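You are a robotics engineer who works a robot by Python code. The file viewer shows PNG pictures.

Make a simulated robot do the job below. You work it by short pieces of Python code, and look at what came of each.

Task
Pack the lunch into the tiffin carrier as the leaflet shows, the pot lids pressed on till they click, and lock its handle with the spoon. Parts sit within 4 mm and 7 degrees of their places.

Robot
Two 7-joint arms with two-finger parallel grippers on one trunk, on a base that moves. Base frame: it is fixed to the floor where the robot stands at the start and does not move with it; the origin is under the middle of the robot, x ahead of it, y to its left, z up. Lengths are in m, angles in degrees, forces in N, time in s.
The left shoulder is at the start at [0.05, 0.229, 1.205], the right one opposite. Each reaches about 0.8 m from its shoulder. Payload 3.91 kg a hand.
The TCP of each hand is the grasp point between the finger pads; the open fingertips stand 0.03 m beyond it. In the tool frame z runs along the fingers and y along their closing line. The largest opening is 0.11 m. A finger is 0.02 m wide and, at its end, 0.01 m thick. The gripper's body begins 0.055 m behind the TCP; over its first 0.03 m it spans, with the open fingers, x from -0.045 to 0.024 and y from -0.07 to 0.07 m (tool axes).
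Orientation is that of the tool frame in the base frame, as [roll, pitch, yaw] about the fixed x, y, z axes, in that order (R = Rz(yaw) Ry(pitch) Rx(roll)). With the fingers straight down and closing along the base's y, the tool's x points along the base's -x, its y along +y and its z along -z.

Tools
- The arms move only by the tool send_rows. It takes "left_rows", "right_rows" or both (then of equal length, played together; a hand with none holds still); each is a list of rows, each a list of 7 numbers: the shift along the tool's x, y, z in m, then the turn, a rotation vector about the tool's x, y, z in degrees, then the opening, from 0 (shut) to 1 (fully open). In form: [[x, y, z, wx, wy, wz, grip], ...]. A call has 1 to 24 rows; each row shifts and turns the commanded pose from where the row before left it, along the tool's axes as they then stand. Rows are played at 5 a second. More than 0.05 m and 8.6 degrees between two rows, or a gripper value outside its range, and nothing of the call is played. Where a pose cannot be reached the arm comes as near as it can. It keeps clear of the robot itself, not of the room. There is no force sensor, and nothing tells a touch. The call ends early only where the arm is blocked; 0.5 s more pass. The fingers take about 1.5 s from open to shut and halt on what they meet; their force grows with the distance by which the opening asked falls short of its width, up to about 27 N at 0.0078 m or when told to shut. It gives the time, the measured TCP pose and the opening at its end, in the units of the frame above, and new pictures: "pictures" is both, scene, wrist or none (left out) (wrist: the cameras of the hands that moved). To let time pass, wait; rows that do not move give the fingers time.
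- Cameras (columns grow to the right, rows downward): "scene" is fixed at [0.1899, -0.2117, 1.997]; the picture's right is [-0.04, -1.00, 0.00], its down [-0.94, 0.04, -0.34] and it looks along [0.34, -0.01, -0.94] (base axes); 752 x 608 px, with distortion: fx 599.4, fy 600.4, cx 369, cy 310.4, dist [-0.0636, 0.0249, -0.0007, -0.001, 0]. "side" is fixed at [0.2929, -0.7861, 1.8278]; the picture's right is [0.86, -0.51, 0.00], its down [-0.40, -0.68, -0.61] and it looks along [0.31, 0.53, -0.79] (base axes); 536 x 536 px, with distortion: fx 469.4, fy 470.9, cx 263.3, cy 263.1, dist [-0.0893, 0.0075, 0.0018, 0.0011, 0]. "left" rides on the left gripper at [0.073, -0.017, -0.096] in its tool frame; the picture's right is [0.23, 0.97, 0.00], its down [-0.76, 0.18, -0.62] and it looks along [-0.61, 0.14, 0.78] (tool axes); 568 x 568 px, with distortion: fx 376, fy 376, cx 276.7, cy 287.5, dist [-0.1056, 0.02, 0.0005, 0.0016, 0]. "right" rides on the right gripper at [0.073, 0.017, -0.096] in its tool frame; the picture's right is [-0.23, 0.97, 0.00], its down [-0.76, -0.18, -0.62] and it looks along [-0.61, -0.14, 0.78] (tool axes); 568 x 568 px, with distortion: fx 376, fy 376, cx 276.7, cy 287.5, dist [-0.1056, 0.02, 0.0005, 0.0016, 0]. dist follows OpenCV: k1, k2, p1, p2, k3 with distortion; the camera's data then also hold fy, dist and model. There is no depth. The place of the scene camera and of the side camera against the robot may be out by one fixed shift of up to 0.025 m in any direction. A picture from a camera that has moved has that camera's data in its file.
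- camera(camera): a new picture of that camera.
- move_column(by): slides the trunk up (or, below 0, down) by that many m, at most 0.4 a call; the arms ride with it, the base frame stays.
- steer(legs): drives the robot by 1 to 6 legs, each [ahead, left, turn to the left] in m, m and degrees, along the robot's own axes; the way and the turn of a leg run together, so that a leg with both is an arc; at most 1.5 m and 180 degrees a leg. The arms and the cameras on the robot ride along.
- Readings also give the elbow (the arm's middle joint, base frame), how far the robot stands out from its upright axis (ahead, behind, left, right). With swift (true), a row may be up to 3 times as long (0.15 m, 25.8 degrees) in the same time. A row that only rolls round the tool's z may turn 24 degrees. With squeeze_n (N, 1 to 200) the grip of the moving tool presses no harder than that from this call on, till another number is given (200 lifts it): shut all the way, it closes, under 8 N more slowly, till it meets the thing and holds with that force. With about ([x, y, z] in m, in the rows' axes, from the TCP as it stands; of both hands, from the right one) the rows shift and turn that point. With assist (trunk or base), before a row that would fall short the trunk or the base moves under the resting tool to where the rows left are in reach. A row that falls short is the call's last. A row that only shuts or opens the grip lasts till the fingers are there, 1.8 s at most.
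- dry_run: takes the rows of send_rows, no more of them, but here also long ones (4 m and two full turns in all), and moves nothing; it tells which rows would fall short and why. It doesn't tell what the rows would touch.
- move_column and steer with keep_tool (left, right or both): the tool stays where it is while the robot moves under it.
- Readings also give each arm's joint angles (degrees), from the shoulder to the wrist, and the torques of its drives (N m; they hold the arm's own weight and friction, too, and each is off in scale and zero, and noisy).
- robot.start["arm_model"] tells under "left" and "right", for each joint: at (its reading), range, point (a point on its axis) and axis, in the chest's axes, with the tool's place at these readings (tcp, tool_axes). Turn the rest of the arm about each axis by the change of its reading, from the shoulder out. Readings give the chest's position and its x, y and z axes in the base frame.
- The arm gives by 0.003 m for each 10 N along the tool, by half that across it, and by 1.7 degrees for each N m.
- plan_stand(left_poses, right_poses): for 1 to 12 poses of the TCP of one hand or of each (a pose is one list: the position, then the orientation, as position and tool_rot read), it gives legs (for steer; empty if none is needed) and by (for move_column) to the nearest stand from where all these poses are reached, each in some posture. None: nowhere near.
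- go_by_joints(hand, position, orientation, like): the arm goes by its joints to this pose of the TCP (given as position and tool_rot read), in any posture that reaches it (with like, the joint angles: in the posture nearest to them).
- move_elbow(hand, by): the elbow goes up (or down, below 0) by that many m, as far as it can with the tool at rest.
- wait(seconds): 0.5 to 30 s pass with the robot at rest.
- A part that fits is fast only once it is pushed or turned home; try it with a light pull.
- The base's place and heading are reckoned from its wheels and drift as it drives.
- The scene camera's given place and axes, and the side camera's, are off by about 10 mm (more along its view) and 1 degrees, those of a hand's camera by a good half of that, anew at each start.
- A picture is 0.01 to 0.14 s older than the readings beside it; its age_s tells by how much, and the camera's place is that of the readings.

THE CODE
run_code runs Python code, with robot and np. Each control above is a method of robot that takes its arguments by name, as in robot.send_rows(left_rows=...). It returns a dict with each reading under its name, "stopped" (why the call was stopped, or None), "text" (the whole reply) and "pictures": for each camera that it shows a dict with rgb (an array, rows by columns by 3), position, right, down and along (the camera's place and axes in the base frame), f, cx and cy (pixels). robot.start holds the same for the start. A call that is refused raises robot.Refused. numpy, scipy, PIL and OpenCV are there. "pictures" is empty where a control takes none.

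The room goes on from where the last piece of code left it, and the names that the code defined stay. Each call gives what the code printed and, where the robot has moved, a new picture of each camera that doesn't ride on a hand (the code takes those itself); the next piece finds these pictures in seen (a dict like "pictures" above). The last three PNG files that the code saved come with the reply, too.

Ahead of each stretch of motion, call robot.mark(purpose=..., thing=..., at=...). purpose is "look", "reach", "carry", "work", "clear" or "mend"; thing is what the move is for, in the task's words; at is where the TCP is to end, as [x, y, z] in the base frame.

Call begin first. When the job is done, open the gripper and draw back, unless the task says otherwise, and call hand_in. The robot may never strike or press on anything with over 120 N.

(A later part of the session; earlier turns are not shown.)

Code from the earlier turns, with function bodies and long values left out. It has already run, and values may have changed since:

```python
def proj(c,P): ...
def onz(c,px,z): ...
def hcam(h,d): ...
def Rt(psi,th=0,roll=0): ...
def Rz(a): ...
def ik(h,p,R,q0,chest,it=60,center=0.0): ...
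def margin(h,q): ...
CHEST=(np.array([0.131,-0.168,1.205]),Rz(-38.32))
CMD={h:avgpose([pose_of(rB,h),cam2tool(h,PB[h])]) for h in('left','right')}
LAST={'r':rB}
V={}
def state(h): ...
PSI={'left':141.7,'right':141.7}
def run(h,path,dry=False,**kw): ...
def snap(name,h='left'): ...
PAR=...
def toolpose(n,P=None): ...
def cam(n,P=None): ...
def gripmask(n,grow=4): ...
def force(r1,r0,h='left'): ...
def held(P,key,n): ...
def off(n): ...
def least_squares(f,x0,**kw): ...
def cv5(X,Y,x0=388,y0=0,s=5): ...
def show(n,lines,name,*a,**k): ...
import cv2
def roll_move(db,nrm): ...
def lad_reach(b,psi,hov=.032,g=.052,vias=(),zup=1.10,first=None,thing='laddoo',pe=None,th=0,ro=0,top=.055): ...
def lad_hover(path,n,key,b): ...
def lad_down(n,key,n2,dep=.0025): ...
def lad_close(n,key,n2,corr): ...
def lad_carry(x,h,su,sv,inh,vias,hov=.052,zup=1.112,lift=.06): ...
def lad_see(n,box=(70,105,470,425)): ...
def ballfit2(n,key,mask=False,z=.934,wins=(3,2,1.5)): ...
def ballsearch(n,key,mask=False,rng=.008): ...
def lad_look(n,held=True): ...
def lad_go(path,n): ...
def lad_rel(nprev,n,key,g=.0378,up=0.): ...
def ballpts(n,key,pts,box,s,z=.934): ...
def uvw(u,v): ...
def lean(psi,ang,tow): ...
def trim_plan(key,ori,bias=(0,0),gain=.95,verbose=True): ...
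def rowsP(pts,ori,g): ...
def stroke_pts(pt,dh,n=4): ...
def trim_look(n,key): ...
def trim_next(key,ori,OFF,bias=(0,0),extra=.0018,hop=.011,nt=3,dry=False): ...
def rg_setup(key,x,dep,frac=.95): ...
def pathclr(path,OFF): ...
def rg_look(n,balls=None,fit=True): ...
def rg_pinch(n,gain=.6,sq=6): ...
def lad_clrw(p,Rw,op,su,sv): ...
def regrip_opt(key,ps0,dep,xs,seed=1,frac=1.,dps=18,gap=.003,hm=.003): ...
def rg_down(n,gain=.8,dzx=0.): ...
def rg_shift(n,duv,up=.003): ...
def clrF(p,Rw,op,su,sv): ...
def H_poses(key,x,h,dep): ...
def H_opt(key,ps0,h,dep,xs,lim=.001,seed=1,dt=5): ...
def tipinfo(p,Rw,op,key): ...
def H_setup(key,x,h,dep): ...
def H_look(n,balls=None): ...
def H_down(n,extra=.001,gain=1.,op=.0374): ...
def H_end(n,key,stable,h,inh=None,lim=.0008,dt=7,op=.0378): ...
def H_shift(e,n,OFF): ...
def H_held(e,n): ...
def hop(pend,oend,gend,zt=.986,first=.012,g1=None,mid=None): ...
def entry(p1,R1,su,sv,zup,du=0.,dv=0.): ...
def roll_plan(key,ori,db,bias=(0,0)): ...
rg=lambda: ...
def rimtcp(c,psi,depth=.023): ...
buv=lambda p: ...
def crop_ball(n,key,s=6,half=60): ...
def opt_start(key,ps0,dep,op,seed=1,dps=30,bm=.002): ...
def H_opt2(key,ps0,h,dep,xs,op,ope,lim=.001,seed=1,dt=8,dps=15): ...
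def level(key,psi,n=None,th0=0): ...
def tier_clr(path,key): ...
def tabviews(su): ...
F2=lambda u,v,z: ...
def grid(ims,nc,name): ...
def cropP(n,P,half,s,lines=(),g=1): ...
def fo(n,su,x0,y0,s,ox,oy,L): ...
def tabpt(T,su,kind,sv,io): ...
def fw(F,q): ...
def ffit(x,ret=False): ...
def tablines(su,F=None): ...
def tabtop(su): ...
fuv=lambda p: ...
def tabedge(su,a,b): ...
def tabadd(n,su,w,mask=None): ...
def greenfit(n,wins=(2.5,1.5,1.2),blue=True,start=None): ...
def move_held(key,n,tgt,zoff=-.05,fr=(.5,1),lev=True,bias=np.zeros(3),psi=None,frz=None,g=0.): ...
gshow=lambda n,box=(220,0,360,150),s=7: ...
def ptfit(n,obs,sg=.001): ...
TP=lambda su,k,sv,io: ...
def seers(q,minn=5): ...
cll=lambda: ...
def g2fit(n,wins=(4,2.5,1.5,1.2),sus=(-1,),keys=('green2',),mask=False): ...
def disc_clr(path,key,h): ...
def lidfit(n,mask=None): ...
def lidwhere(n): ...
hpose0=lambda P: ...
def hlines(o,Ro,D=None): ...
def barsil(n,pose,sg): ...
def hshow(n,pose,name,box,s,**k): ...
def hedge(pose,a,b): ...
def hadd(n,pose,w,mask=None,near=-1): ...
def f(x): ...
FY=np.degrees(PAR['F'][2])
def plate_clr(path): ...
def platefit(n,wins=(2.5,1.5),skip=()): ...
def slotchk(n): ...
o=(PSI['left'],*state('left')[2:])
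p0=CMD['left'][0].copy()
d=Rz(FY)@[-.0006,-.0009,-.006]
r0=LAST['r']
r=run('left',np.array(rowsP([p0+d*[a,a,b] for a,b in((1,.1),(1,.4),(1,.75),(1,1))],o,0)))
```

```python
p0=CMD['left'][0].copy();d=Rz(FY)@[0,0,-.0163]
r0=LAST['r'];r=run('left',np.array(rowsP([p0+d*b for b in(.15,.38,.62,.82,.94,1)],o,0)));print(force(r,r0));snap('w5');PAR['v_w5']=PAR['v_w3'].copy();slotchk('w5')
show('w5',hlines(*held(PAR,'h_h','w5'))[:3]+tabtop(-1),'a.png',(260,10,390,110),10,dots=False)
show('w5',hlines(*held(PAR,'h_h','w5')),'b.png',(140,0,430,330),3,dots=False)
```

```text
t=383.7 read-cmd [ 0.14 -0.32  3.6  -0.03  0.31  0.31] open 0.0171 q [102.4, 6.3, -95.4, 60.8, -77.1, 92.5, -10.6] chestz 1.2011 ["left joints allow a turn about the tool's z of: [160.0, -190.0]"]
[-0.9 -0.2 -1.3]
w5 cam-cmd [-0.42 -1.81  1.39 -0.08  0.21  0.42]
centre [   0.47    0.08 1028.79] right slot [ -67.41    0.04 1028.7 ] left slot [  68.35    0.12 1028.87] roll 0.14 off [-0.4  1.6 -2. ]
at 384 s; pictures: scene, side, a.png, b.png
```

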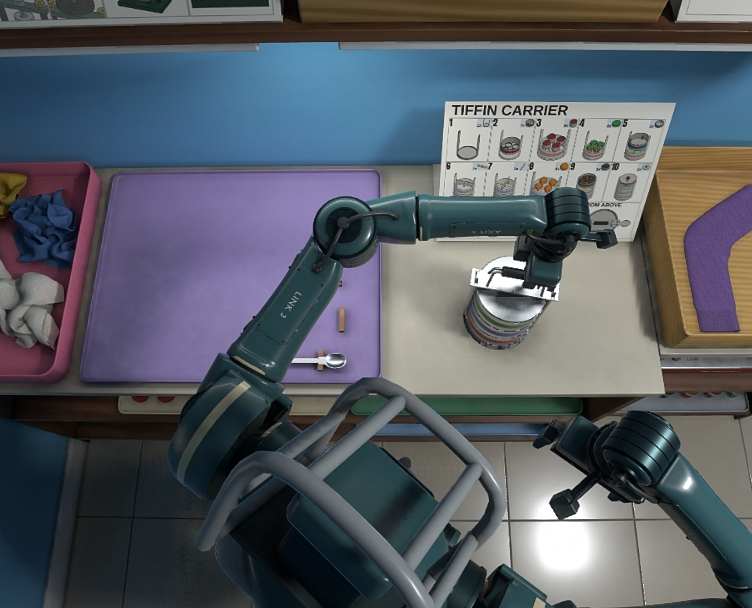

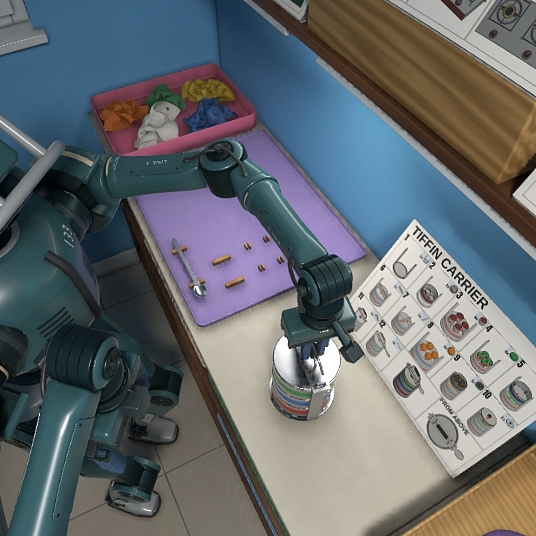

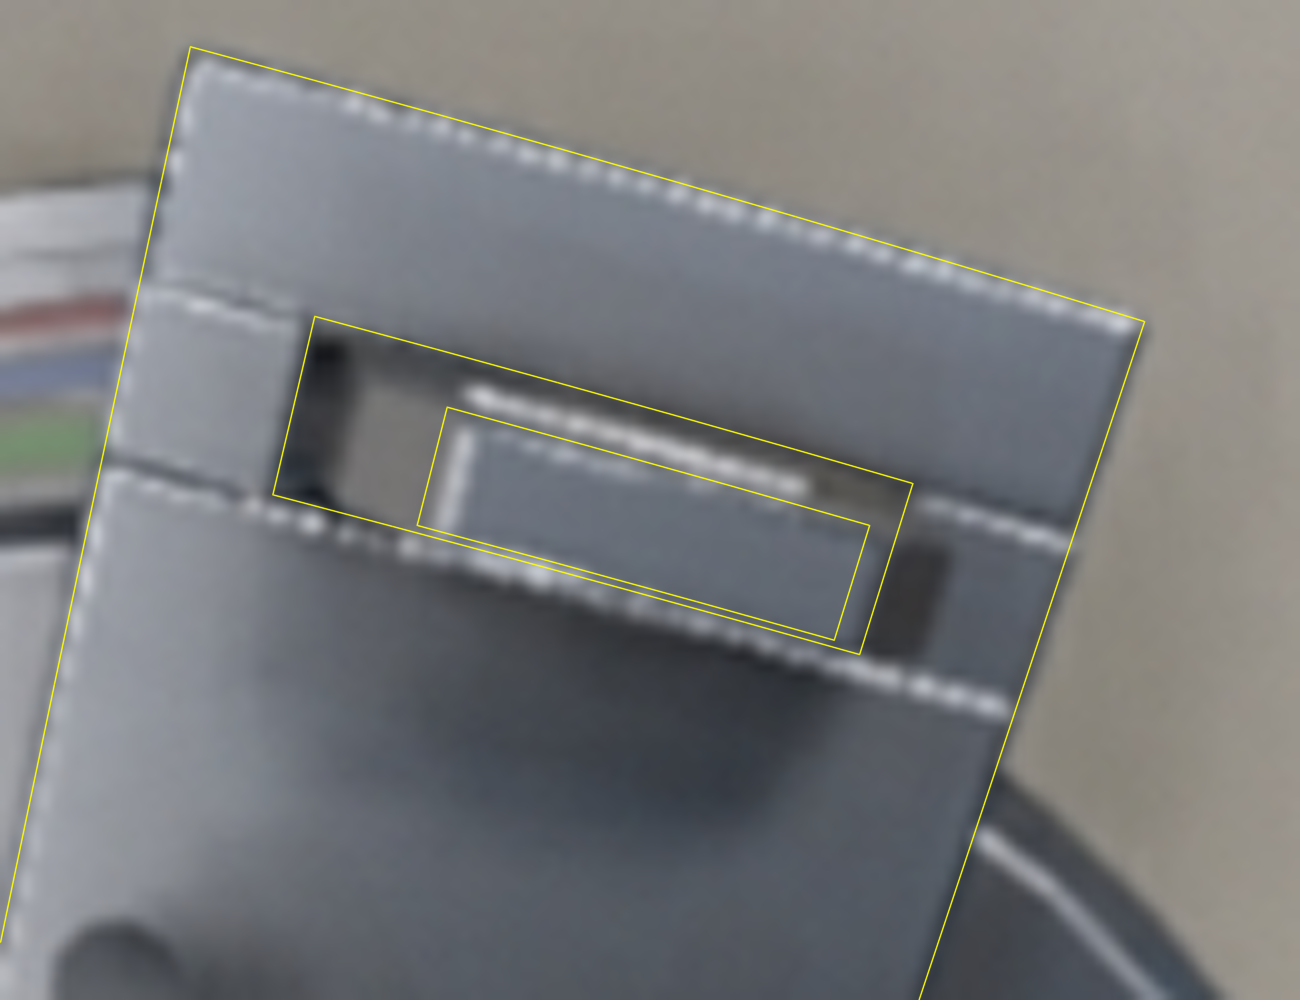

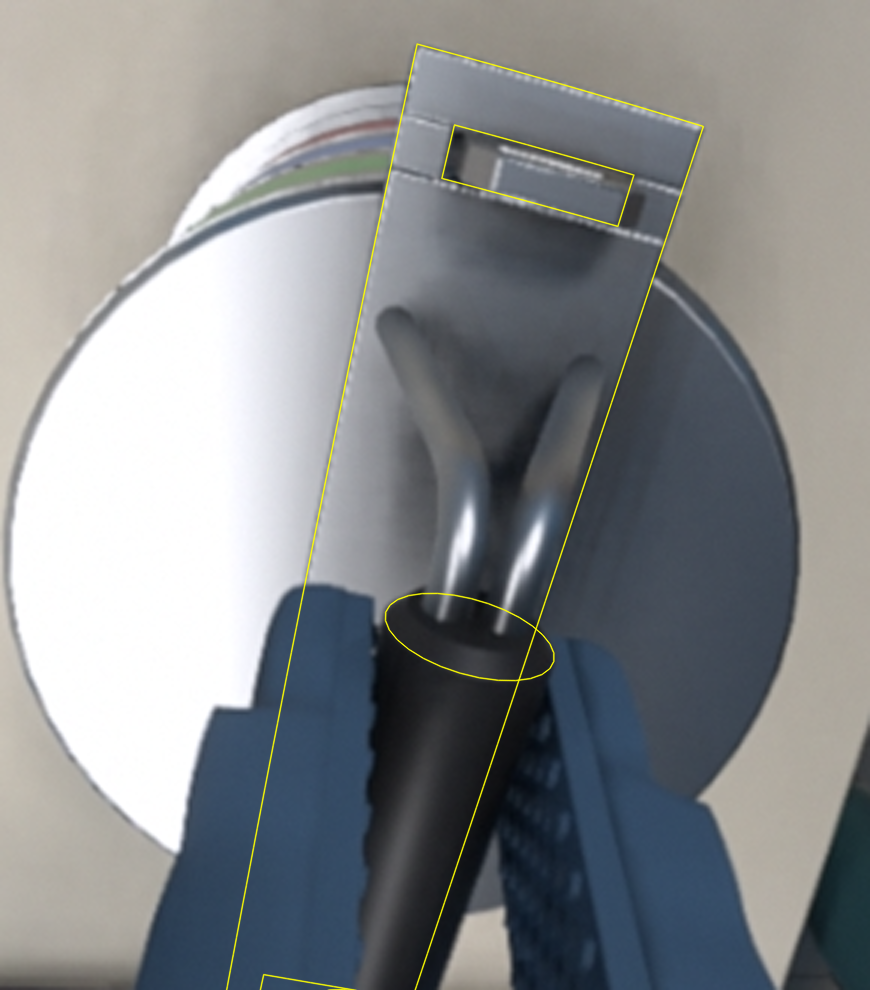

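```python
q=np.array([[.482,-.155,.878],[.483,-.135,.878],[.484,-.12,.878],[.481,-.17,.878]]);print(seers(q,3))
q=np.array([[.490,.034,.878],[.489,.02,.878]]);print(seers(q,2))
show('w0',[],'a.png',(375,130,505,290),8,dots=False)
show('w1',[],'b.png',(390,120,568,340),6,dots=False)
show('w0',[],'c.png',(310,325,400,410),10,dots=False)
```

```text
[('a11', 3, 0.5), ('j3', 3, 0.52), ('t4', 4, 0.53), ('t5', 4, 0.53), ('w0', 4, 0.22), ('w1', 4, 0.19)]
[('l0', 2, 0.45), ('a2', 2, 0.44), ('a4', 2, 0.4), ('d3', 2, 0.6), ('t0', 2, 0.31), ('t1', 2, 0.3), ('t2', 2, 0.3), ('t3', 2, 0.31)]
at 384 s; pictures: a.png, b.png, c.png
```

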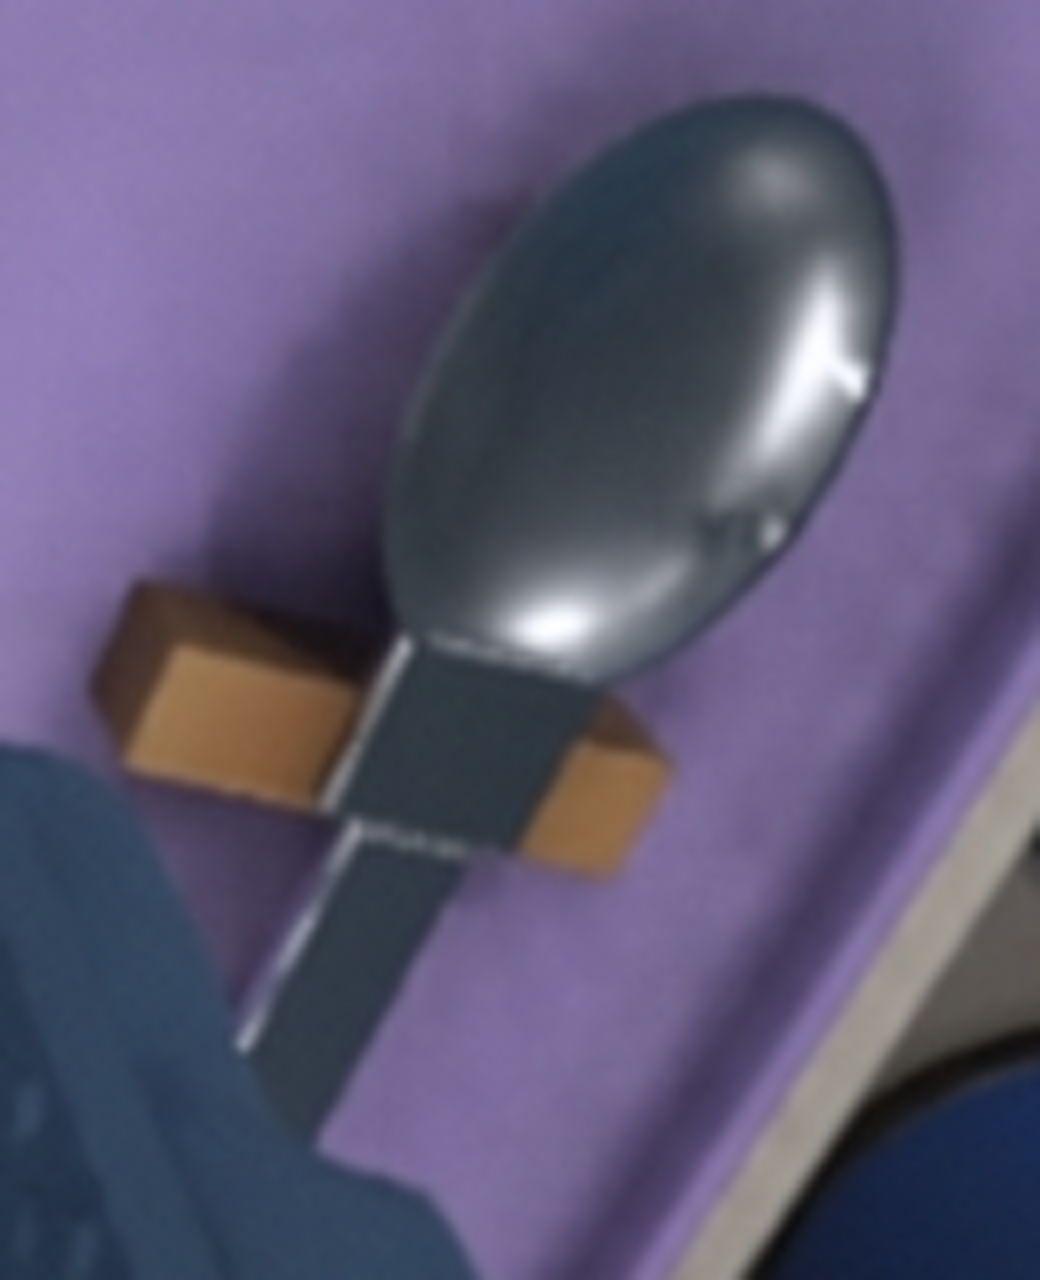

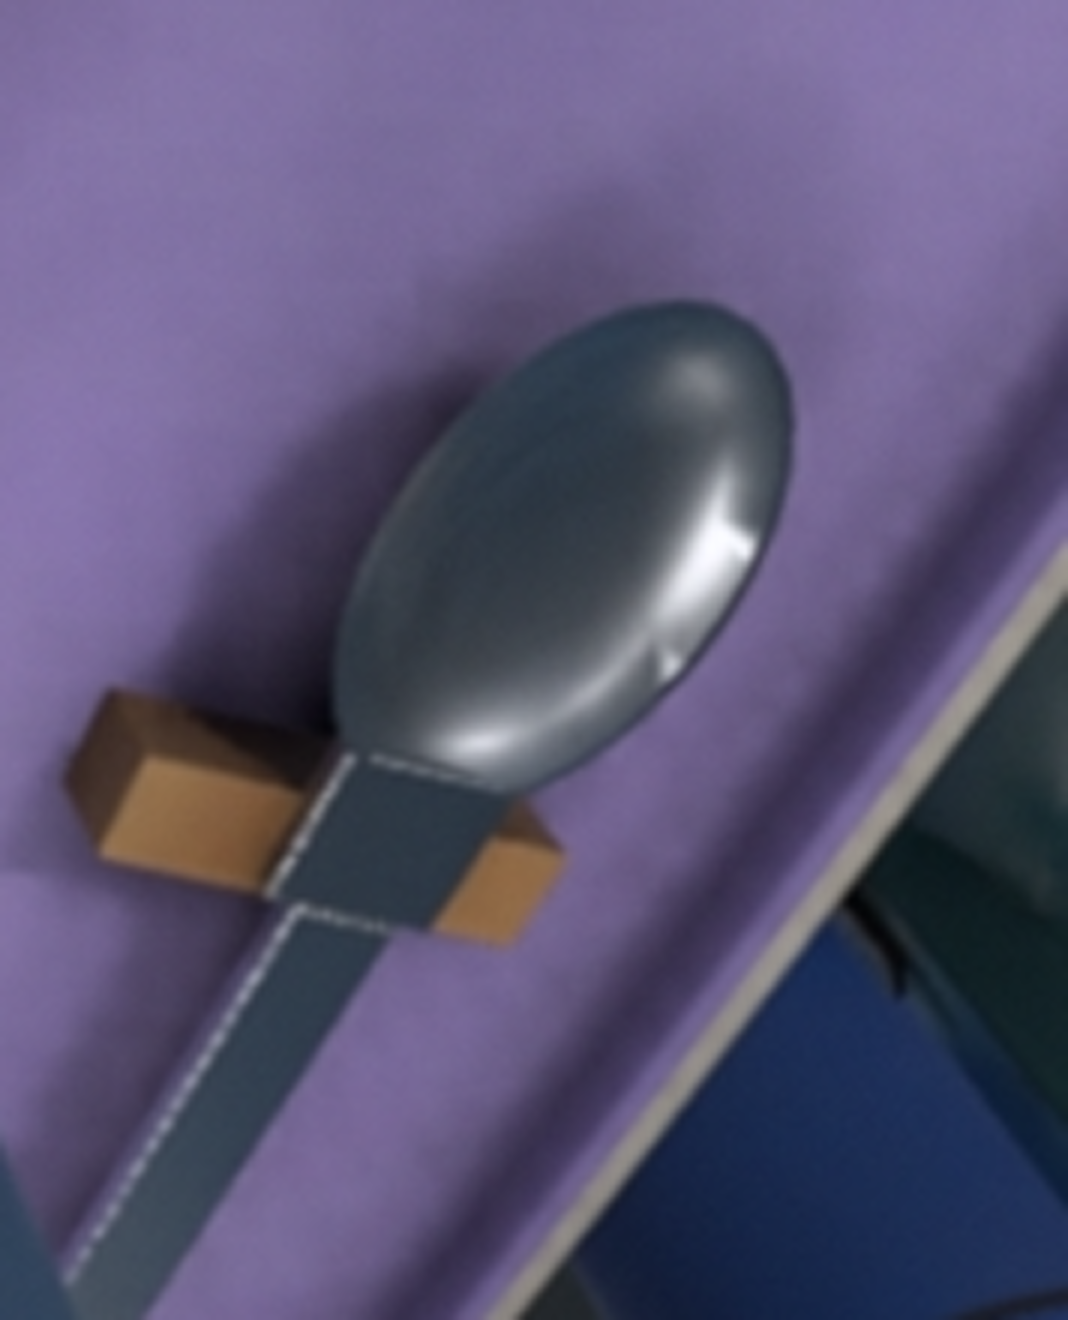

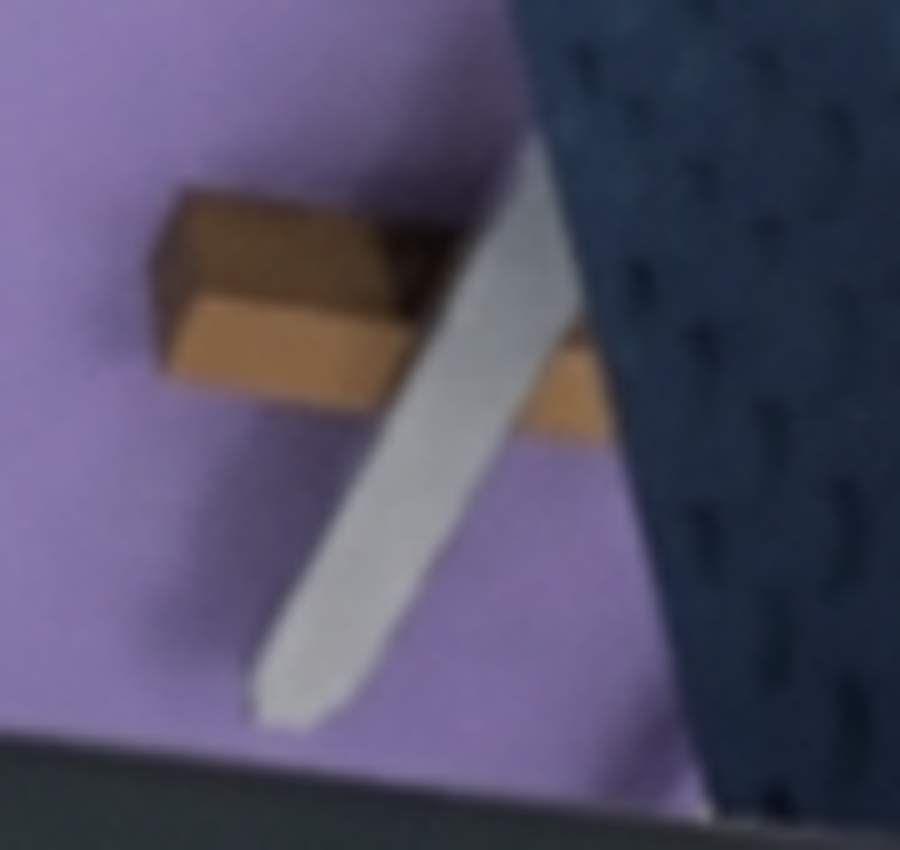

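```python
PAR['sp']=np.array([.4835,-.1245,.8785,np.radians(87.7)])   # collar shoulder, top face; +x toward the tip
PAR['sd']=np.array([.160,.0045,.007,.015,.003,.007,.002,.036,.022,.014,.004,-.0015]) # L, shank hw, collar hw, collar len, thick, taper len, tip hw, bowl centre, a, b, c, bowl z
spose0=lambda P:(P['sp'][:3],Rz(np.degrees(P['sp'][3])))
def ellsil(c,o,Ro,D,n=60):
    M=Ro@np.diag(D[8:11]);cen=o+Ro@[-D[7],0,D[11]];e=np.linalg.solve(M,c['position']-cen);d=np.linalg.norm(e);e=e/d;a=np.cross(e,[1.,0,0]);a/=np.linalg.norm(a);b=np.cross(e,a);t=np.linspace(0,2*np.pi,n)
    return cen+(e/d+np.sqrt(1-1/d**2)*(np.cos(t)[:,None]*a+np.sin(t)[:,None]*b))@M.T
def slines(n,o,Ro,D=None,bottom=True):
    D=PAR['sd'] if D is None else D;T=lambda q:np.asarray(q,float)@Ro.T+o
    h=[[-D[3],D[2]],[0,D[2]],[0,D[1]],[D[0]-D[5],D[1]],[D[0],D[6]]];ring=h+[[x,-y] for x,y in h[::-1]]+h[:1]
    return [T([[x,y,z] for x,y in ring]) for z in((0,-D[4]) if bottom else(0,))]+[ellsil(cam(n),o,Ro,D)]
SP={'cb':lambda D,t:[-D[3],t*D[2],0],'cs':lambda D,t:[0,t*D[2],0],'rt':lambda D,t:[0,t*D[1],0],'tp':lambda D,t:[D[0],t*D[6],0],'ta':lambda D,t:[D[0]-D[5],t*D[1],0]}
ims=[cropP(n,P,hf,s_,slines(n,*spose0(PAR))) for n,P,hf,s_ in(('n0',[.483,-.125,.878],40,6),('t3',[.49,.025,.878],40,6),('t1',[.49,.025,.878],40,6),('o1',[.488,-.01,.878],80,3),('u1',[.488,-.0,.878],60,4),('m0',[.486,-.05,.878],80,3))]
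grid(ims,3,'a.png')
```

```text
n0 (0, 299, 80, 379) 6
t3 (485, 335, 565, 415) 6
t1 (488, 359, 568, 439) 6
o1 (408, 228, 568, 388) 3
u1 (448, 324, 568, 444) 4
m0 (408, 242, 568, 402) 3
at 384 s; pictures: a.png
```

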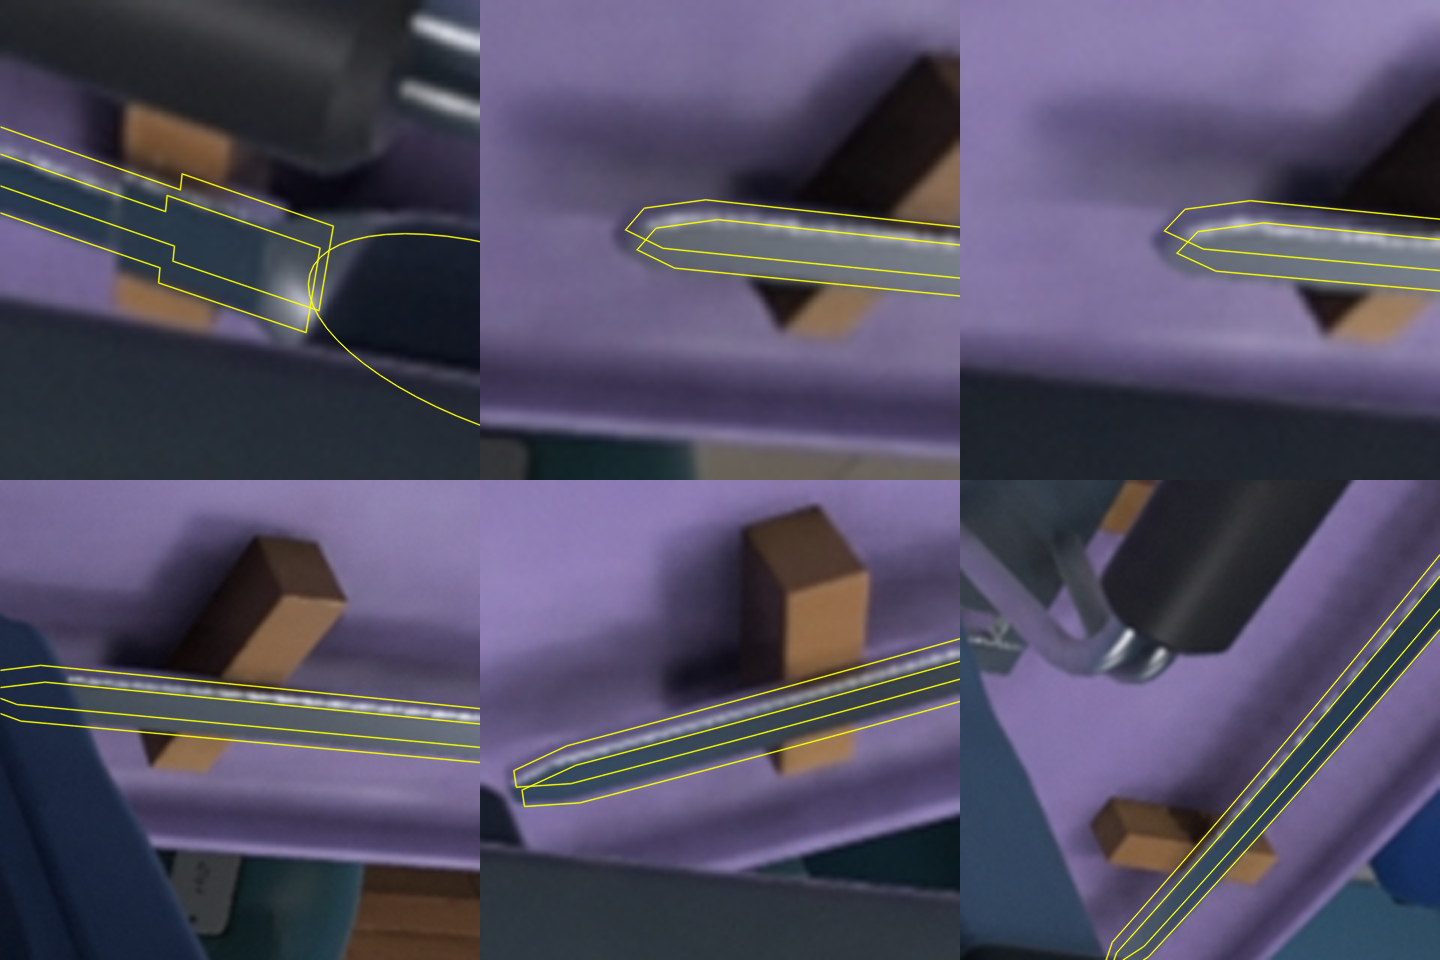

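```python
SO=[('w0',k,t,cv5(X,Y,375,130,8)) for k,t,X,Y in(('cb',-1,409,640),('cb',1,601,683),('cs',-1,328,810),('cs',1,518,855),('rt',-1,358,826),('rt',1,466,862))]
SO+=[('w1',k,t,cv5(X,Y,390,120,6)) for k,t,X,Y in(('cb',-1,350,756),('cb',1,508,794),('cs',-1,273,895),('cs',1,433,932),('rt',-1,297,906),('rt',1,391,934))]
SO+=[('w0',k,t,cv5(X,Y,310,325,10)) for k,t,X,Y in(('tp',-1,260,725),('tp',1,312,732),('ta',-1,252,680),('ta',1,360,690))]
SO+=[('n0',k,t,cv5(X,Y,0,299,6)) for k,t,X,Y in(('cs',-1,122,183),('cs',1,115,270),('cb',1,262,315))]
SL=[('o1',-1,cv5(X,Y-480,408,228,3)) for X,Y in((100,682),(470,717))]+[('o1',1,cv5(X,Y-480,408,228,3)) for X,Y in((100,727),(470,760))]+[('u1',-1,cv5(X-480,Y-480,448,324,4)) for X,Y in((600,751),(950,654))]+[('u1',1,cv5(X-480,Y-480,448,324,4)) for X,Y in((600,796),(950,704))]+[('w1',-1,cv5(70,1280,390,120,6)),('w1',1,cv5(147,1320,390,120,6))]
BO=[('w0',cv5(X,Y,375,130,8)) for X,Y in((385,520),(400,440),(470,300),(560,185),(660,115),(760,94),(850,130),(898,240),(880,380),(800,540),(700,635),(640,672),(393,600))]+[('w1',cv5(X,Y,390,120,6)) for X,Y in((336,680),(370,550),(460,415),(570,330),(680,299),(760,335),(793,420),(765,545),(680,680),(580,762))]
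CC={n:cam(n) for n in('w0','w1','n0','o1','u1')}
def dline(px,U):
    a=U[:-1];b=U[1:];t=np.clip(((px-a)*(b-a)).sum(1)/((b-a)**2).sum(1),0,1);return np.linalg.norm(a+(b-a)*t[:,None]-px,axis=1).min()
def f(x):
    o,Ro,D=x[:3],Rz(np.degrees(x[3])),x[4:];r=[(proj(CC[n],(o+Ro@SP[k](D,t))[None])[0]-px)/.5 for n,k,t,px in SO]
    for n,t,px in SL:
        U=proj(CC[n],np.array([o+Ro@[u,t*D[1],0] for u in np.linspace(0,.16,40)]));r.append([dline(np.array(px),U)/.5])
    for n,px in BO: r.append([dline(np.array(px),proj(CC[n],ellsil(CC[n],o,Ro,D,120)))/.5])
    r.append([(D[4]-.003)/1e-4,(D[10]-.004)/.002,(D[11]+.0015)/.001]);return np.concatenate(r)
s=least_squares(f,np.r_[.4835,-.119,.8785,np.radians(87.7),.155,PAR['sd'][1:]],x_scale=.001,loss='soft_l1');PAR['sp']=s.x[:4].copy();PAR['sd']=s.x[4:].copy()
print((s.x*1000).round(2),np.degrees(s.x[3]),np.abs(s.fun*.5).max())
ims=[cropP(n,P,hf,s_,slines(n,*spose0(PAR))) for n,P,hf,s_ in(('n0',[.483,-.125,.878],40,6),('t3',[.49,.025,.878],40,6),('w0',[.49,.02,.878],40,6),('o1',[.488,-.01,.878],80,3),('w1',[.483,-.14,.878],80,3),('w0',[.483,-.14,.878],80,3))]
grid(ims,3,'a.png')
```

```text
[ 484.94 -119.8   878.9  1532.64  155.72    4.84    7.5    13.77    3.      5.82    2.24   32.45   21.33   15.16    2.96    0.02] 87.81359450177332 2.673570669595449
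n0 (0, 299, 80, 379) 6
t3 (485, 335, 565, 415) 6
w0 (304, 345, 384, 425) 6
o1 (408, 228, 568, 388) 3
w1 (390, 156, 550, 316) 3
w0 (365, 123, 525, 283) 3
at 384 s; pictures: a.png
```

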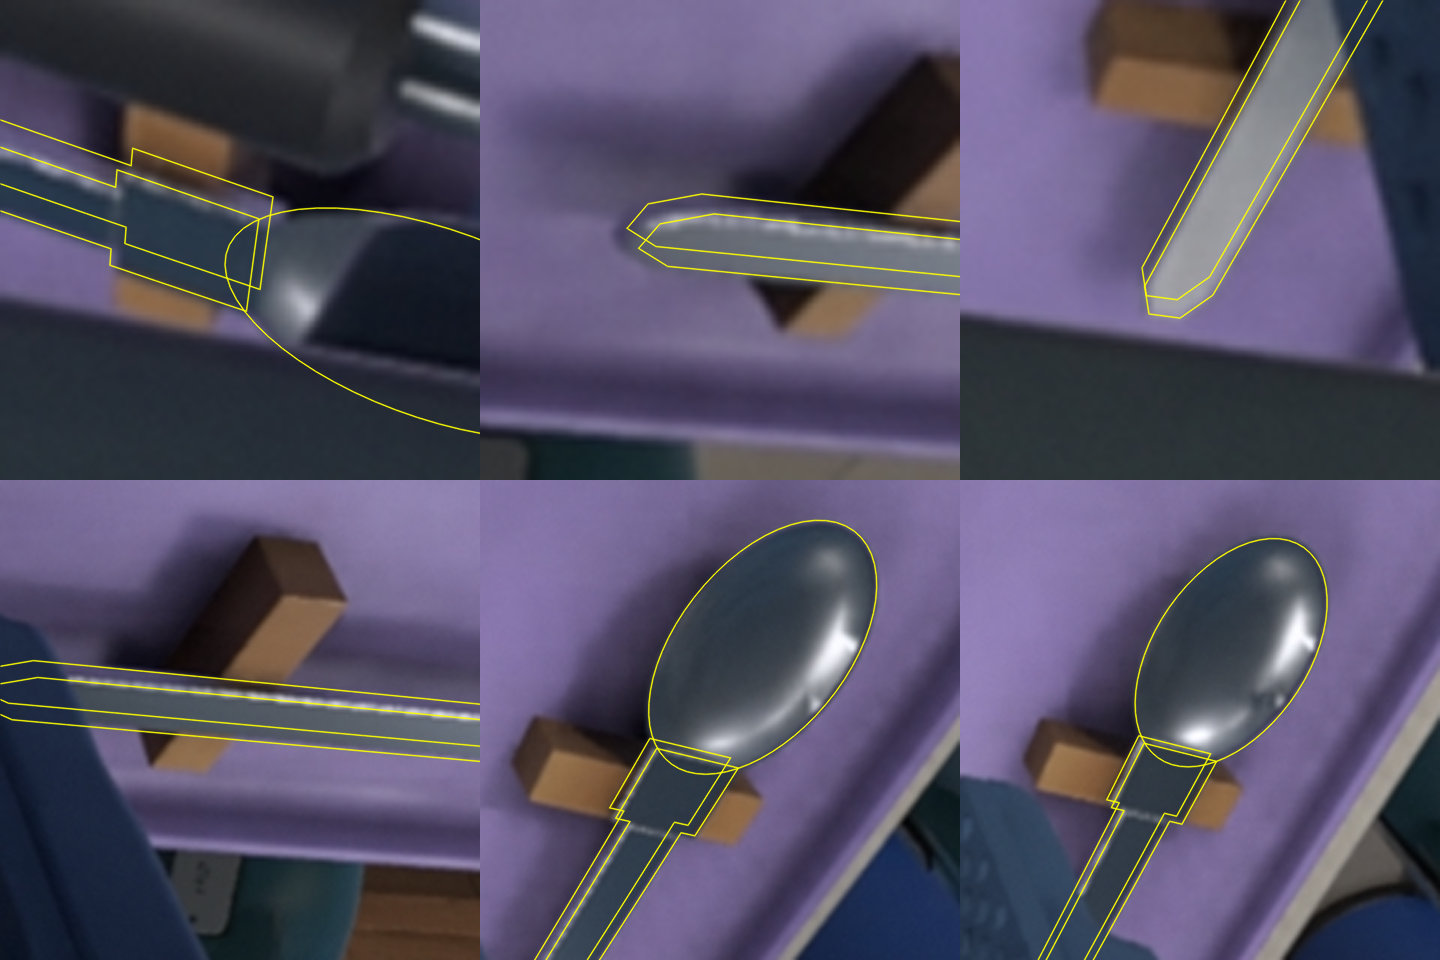

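```python
qR=np.array(LAST['r']['right_joint angles']);SY=np.degrees(PAR['sp'][3])
INH=np.array([.002,0,.0245])
def sp_tcp(bowl,psi,th): return np.asarray(bowl)-Rt(psi,th)@INH
bowl0=PAR['sp'][:3]+Rz(SY)@[-.0325,0,-.0015]
ZS=1.0337
bowl_at=lambda tipu,v=0,z=ZS:fw(PAR['F'],[tipu-.1557-.0325,v,z])
for side in(180,0):
  for th in((0,10,20,30) if side else(0,-15,-30)):
    q=qR.copy();print('side',side,'th',th)
    for nm,b,ps in(('pick',bowl0,SY+side),('start',bowl_at(-.085),FY+side),('end',bowl_at(.0855),FY+side)):
        q0=q.copy()
        if nm=='pick': q0[6]=-94+(ps-141.7)*(1)
        q,e,pts=ik('right',sp_tcp(b,ps,th),Rt(ps,th),q0,CHEST,center=.2,it=120);print('  ',nm,round(e,4),q.round(0),'elbow',pts[3].round(2),'wrist',pts[5].round(2))
```

```text
side 180 th 0
   pick 0.0685 [  57.  -23.  -85.   71. -123.  101.  154.] elbow [ 0.3  -0.41  1.05] wrist [ 0.49 -0.19  1.08]
   start 0.0 [  85.    8.  -45.   26. -133.  103.   76.] elbow [ 0.25 -0.6   1.19] wrist [ 0.5  -0.75  1.25]
   end 0.0 [ 90.  10. -81.  57. -95.  98. 111.] elbow [ 0.25 -0.6   1.21] wrist [ 0.54 -0.58  1.25]
side 180 th 10
   pick 0.0 [  59.  -21.  -86.   76. -117.   89.  148.] elbow [ 0.3  -0.42  1.06] wrist [ 0.48 -0.19  1.09]
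   start 0.0069 [  93.    3.  -49.    3. -122.   98.   65.] elbow [ 0.27 -0.57  1.23] wrist [ 0.49 -0.78  1.25]
   end 0.0421 [  94.  -13.  -65.    2. -105.  100.   80.] elbow [ 0.32 -0.49  1.23] wrist [ 0.58 -0.63  1.25]
side 180 th 20
   pick 0.0 [  52.  -17.  -79.   79. -118.   86.  143.] elbow [ 0.28 -0.44  1.03] wrist [ 0.48 -0.22  1.08]
   start 0.0243 [  87.   13.  -53.   20. -107.  104.   72.] elbow [ 0.23 -0.61  1.2 ] wrist [ 0.47 -0.8   1.24]
   end 0.0 [ 86.  14. -73.  50. -83.  96. 102.] elbow [ 0.23 -0.61  1.19] wrist [ 0.53 -0.65  1.24]
side 180 th 30
   pick 0.0 [  46.  -13.  -73.   82. -117.   83.  136.] elbow [ 0.25 -0.45  1.  ] wrist [ 0.48 -0.26  1.06]
   start 0.0359 [  90.    8.   -3.    3. -151.  105.   62.] elbow [ 0.24 -0.6   1.23] wrist [ 0.45 -0.82  1.22]
   end 0.0276 [  91.   -6.  -26.    2. -125.  103.   75.] elbow [ 0.3  -0.54  1.23] wrist [ 0.55 -0.7   1.22]
side 0 th 0
   pick 0.0601 [  56.  -23.  -84.   72. -125.  101.  -28.] elbow [ 0.3  -0.41  1.05] wrist [ 0.49 -0.19  1.08]
   start 0.0 [  85.    8.  -44.   24. -134.  103. -105.] elbow [ 0.25 -0.59  1.19] wrist [ 0.5  -0.75  1.25]
   end 0.0 [ 90.  11. -80.  56. -95.  98. -70.] elbow [ 0.25 -0.6   1.21] wrist [ 0.54 -0.58  1.25]
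side 0 th -15
   pick 0.0 [  55.  -18.  -82.   78. -118.   88.  -35.] elbow [ 0.29 -0.44  1.04] wrist [ 0.48 -0.21  1.08]
   start 0.015 [  91.    8.  -56.    8. -111.  100. -113.] elbow [ 0.26 -0.59  1.22] wrist [ 0.48 -0.79  1.24]
   end 0.0 [ 88.  14. -76.  52. -86.  96. -76.] elbow [ 0.23 -0.61  1.2 ] wrist [ 0.53 -0.64  1.24]
side 0 th -30
   pick 0.0 [  46.  -12.  -72.   82. -118.   83.  -45.] elbow [ 0.25 -0.45  1.  ] wrist [ 0.48 -0.26  1.06]
   start 0.0477 [  85.    6.   10.   13. -164.  112. -119.] elbow [ 0.25 -0.6   1.2 ] wrist [ 0.46 -0.81  1.22]
   end 0.0 [ 78.  11. -53.  44. -93. 102. -83.] elbow [ 0.24 -0.6   1.15] wrist [ 0.52 -0.69  1.22]
at 384 s; pictures: none, as the robot has not moved
```

```python
def chest_at(x,y,hd,z=1.205): return (np.array([x,y,z]),Rz(hd))
qL=np.array(LAST['r']['left_joint angles'])
def bestq(h,p,R,ch,seeds):
    best=None
    for q0 in seeds:
        q,e,pts=ik(h,p,R,q0,ch,center=.25,it=50);m=margin(h,q);sc=(e>1e-3,-min(m.min(),30))
        if best is None or sc<best[0]: best=(sc,q,e,pts,m.min())
        if not sc[0] and m.min()>15: break
    return best[1:]
OBSP=fw(PAR['F'],[0,-.05,1.062])
def stand(x,y,hd,th=25,z=1.205,pick=True):
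    ch=chest_at(x,y,hd,z);out=[]
    for nm,b,ps,seed in((('pick',bowl0,SY+180,[50,-10,-75,85,-115,85,130]),) if pick else())+(('start',bowl_at(-.088),FY+180,[80,25,-60,50,-90,100,70]),('end',bowl_at(.0855),FY+180,[80,20,-70,65,-85,95,90])):
        q,e,pts,m=bestq('right',sp_tcp(b,ps,th),Rt(ps,th),ch,[seed]);out.append(f"{nm} e{e*1000:.0f} m{m:.0f} j2 {q[1]:.0f} j4 {q[3]:.0f} j6 {q[5]:.0f}")
    q,e,pts,m=bestq('left',OBSP,Rt(FY+270,5),ch,[[100,5,-100,50,-70,95,75]]);out.append(f"obs e{e*1000:.0f} m{m:.0f} j2 {q[1]:.0f} j4 {q[3]:.0f}")
    print((x,y,hd,th,z),' | '.join(out))
for st in((.131,-.168,-38.3),(.131,-.22,-30),(.131,-.25,-25),(.131,-.28,-20),(.131,-.26,-30),(.131,-.30,-25),(.131,-.32,-15),(.131,-.28,-38.3),(.131,-.32,-30)):
    stand(*st)
```

```text
(0.131, -0.168, -38.3, 25, 1.205) pick e0 m10 j2 -13 j4 81 j6 80 | start e33 m12 j2 16 j4 20 j6 103 | end e0 m21 j2 15 j4 48 j6 94 | obs e0 m24 j2 4 j4 46
(0.131, -0.22, -30, 25, 1.205) pick e0 m10 j2 -13 j4 83 j6 80 | start e0 m15 j2 34 j4 45 j6 100 | end e0 m24 j2 30 j4 72 j6 91 | obs e0 m24 j2 2 j4 50
(0.131, -0.25, -25, 25, 1.205) pick e0 m9 j2 -14 j4 83 j6 82 | start e0 m17 j2 46 j4 63 j6 98 | end e0 m25 j2 36 j4 83 j6 90 | obs e0 m23 j2 0 j4 52
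(0.131, -0.28, -20, 25, 1.205) pick e0 m8 j2 -15 j4 82 j6 83 | start e0 m19 j2 56 j4 77 j6 96 | end e0 m26 j2 43 j4 92 j6 89 | obs e0 m21 j2 -2 j4 54
(0.131, -0.26, -30, 25, 1.205) pick e0 m3 j2 -20 j4 77 j6 79 | start e0 m17 j2 37 j4 58 j6 98 | end e0 m25 j2 28 j4 78 j6 90 | obs e0 m25 j2 11 j4 64
(0.131, -0.3, -25, 25, 1.205) pick e0 m1 j2 -22 j4 74 j6 79 | start e0 m20 j2 47 j4 75 j6 95 | end e0 m26 j2 33 j4 88 j6 89 | obs e0 m26 j2 11 j4 68
(0.131, -0.32, -15, 25, 1.205) pick e0 m6 j2 -17 j4 79 j6 84 | start e0 m21 j2 64 j4 90 j6 94 | end e0 m29 j2 47 j4 101 j6 86 | obs e0 m22 j2 -1 j4 58
(0.131, -0.28, -38.3, 25, 1.205) pick e103 m0 j2 -23 j4 69 j6 73 | start e0 m17 j2 22 j4 49 j6 98 | end e0 m24 j2 13 j4 69 j6 91 | obs e0 m27 j2 29 j4 81
(0.131, -0.32, -30, 25, 1.205) pick e92 m0 j2 -23 j4 68 j6 69 | start e0 m20 j2 39 j4 73 j6 95 | end e0 m26 j2 24 j4 84 j6 89 | obs e0 m27 j2 23 j4 80
at 384 s; pictures: none, as the robot has not moved
```

```python
def synth(h,p,R,op,lines,name=None):
    c0=hcam(h,PAR['he_'+h]);c=dict(c0);c['R']=R@c0['R'];c['position']=p+R@c0['position']
    V['_s']=dict(h=h,op=op,raw=dict(rgb=np.zeros((568,568,3),np.uint8)));m=gripmask('_s',1);del V['_s']
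    im=np.full((568,568,3),200,np.uint8)
    for l in lines:
        l=np.vstack([np.linspace(a,b,6) for a,b in zip(l[:-1],l[1:])]);d=(l-c['position'])@c['R'];l=l[d[:,2]>.55*np.linalg.norm(d,axis=1)]
        if len(l)>1: cv2.polylines(im,[np.round(proj(c,l)).astype(np.int32)],False,(0,0,0),1)
    im[m]=(im[m]*.4+np.array([30,60,90])).astype(np.uint8);return im,c
HO=fw(PAR['F'],[0,0,1.029]);HR=Rz(FY)
def scene_lines(tipu):
    D=PAR['sd'];o=fw(PAR['F'],[tipu-D[0],0,1.035]);T=lambda q:np.asarray(q,float)@HR.T+o
    h=[[-D[3],D[2]],[0,D[2]],[0,D[1]],[D[0]-D[5],D[1]],[D[0],D[6]]];ring=h+[[x,-y] for x,y in h[::-1]]+h[:1]
    legs=[np.array([[s*.047,t*.0125,0],[s*.045,t*.005,.037],[s*.04,t*.003,.045],[s*.03,t*.003,.045]])@HR.T+HO for s in(1,-1) for t in(1,-1)]
    bar=[np.array([[-.03,.0088*np.cos(a),.045+.0088*np.sin(a)],[.03,.0088*np.cos(a),.045+.0088*np.sin(a)]])@HR.T+HO for a in np.linspace(0,6.28,12)]
    return tablines(1)+tablines(-1)+hlines(HO,HR)+legs+bar+[T([[x,y,0] for x,y in ring])]
ims=[]
for (u,v,z,th,op) in((0.01,-.05,1.065,5,0),(0.01,-.06,1.065,15,0),(0.01,-.07,1.06,25,0)):
    p=fw(PAR['F'],[u,v,z]);R=Rt(FY+270,th);im,c=synth('left',p,R,op,scene_lines(-.075));ims.append(im);print(fuv(c['position']),'wrist',(p-R[:,2]*.19).round(3))
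for th,tu in((25,-.075),(25,.06),(35,.06)):
    im,c=synth('right',sp_tcp(bowl_at(tu),FY+180,th),Rt(FY+180,th),.029,scene_lines(tu));ims.append(im)
grid(ims,3,'a.png')
```

```text
[  27.62 -119.13 1143.4 ] wrist [ 0.635 -0.488  1.254]
[  27.62 -141.7  1130.2 ] wrist [ 0.677 -0.497  1.249]
[  27.62 -161.78 1110.03] wrist [ 0.717 -0.507  1.232]
at 384 s; pictures: a.png
```

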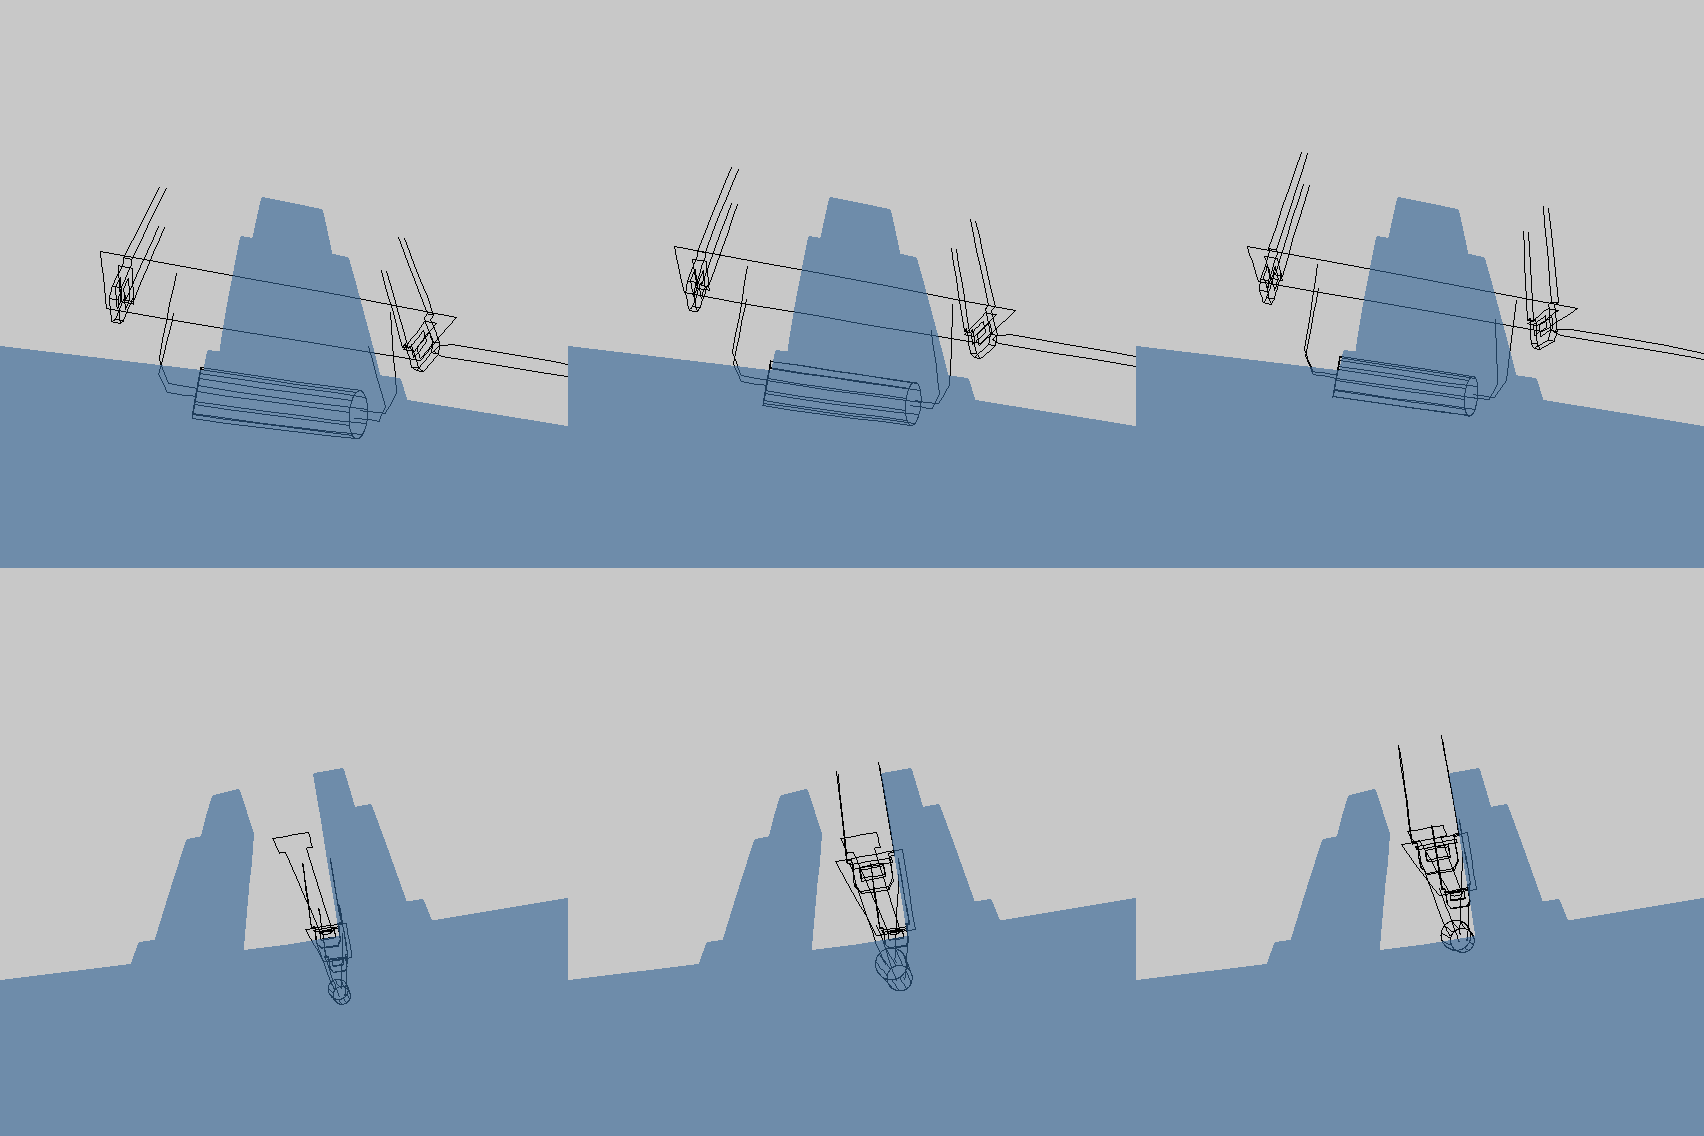

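```python
print(PAR['tray'])
o_,Ro=spose0(PAR)
def tl(y,z): return np.array([o_*[1,1,0]+Ro@[u,y,z] for u in(-.08,.16)])
c=cam('w1')
for nm,X,Y in(('floor/lip',640,1010),('dark',680,1030),('bright',715,1045),('outer',735,1055),('counter edge',770,1075)):
    for z in(.8653,.870,.875): print(nm,z,((onz(c,np.array(cv5(X,Y,390,120,6)),z)[0]-o_)@Ro*1000).round(1)[:2],end=' | ')
    print()
L=[tl(.030,.8653),tl(.036,.872),tl(.04,.872)]
grid([cropP('w1',o_+Ro@[-.03,.03,-.008],80,4,L),cropP('o1',o_+Ro@[.11,.03,-.008],80,4,L),cropP('u0',o_+Ro@[.11,.03,-.008],80,4,L),cropP('w0',o_+Ro@[-.03,.03,-.008],80,4,L)],2,'a.png')
```

```text
[0.86533128]
floor/lip 0.8653 [11.4 43.6] | floor/lip 0.87 [ 8.7 39.2] | floor/lip 0.875 [ 5.7 34.5] | 
dark 0.8653 [12.6 49. ] | dark 0.87 [ 9.8 44.4] | dark 0.875 [ 6.9 39.6] | 
bright 0.8653 [13.4 53.6] | bright 0.87 [10.6 48.9] | bright 0.875 [ 7.6 44. ] | 
outer 0.8653 [14.  56.4] | outer 0.87 [11.2 51.7] | outer 0.875 [ 8.2 46.6] | 
counter edge 0.8653 [15.4 61.6] | counter edge 0.87 [12.5 56.7] | counter edge 0.875 [ 9.5 51.5] | 
w1 (408, 145, 568, 305) 4
o1 (386, 251, 546, 411) 4
u0 (408, 273, 568, 433) 4
w0 (408, 113, 568, 273) 4
at 384 s; pictures: a.png
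```

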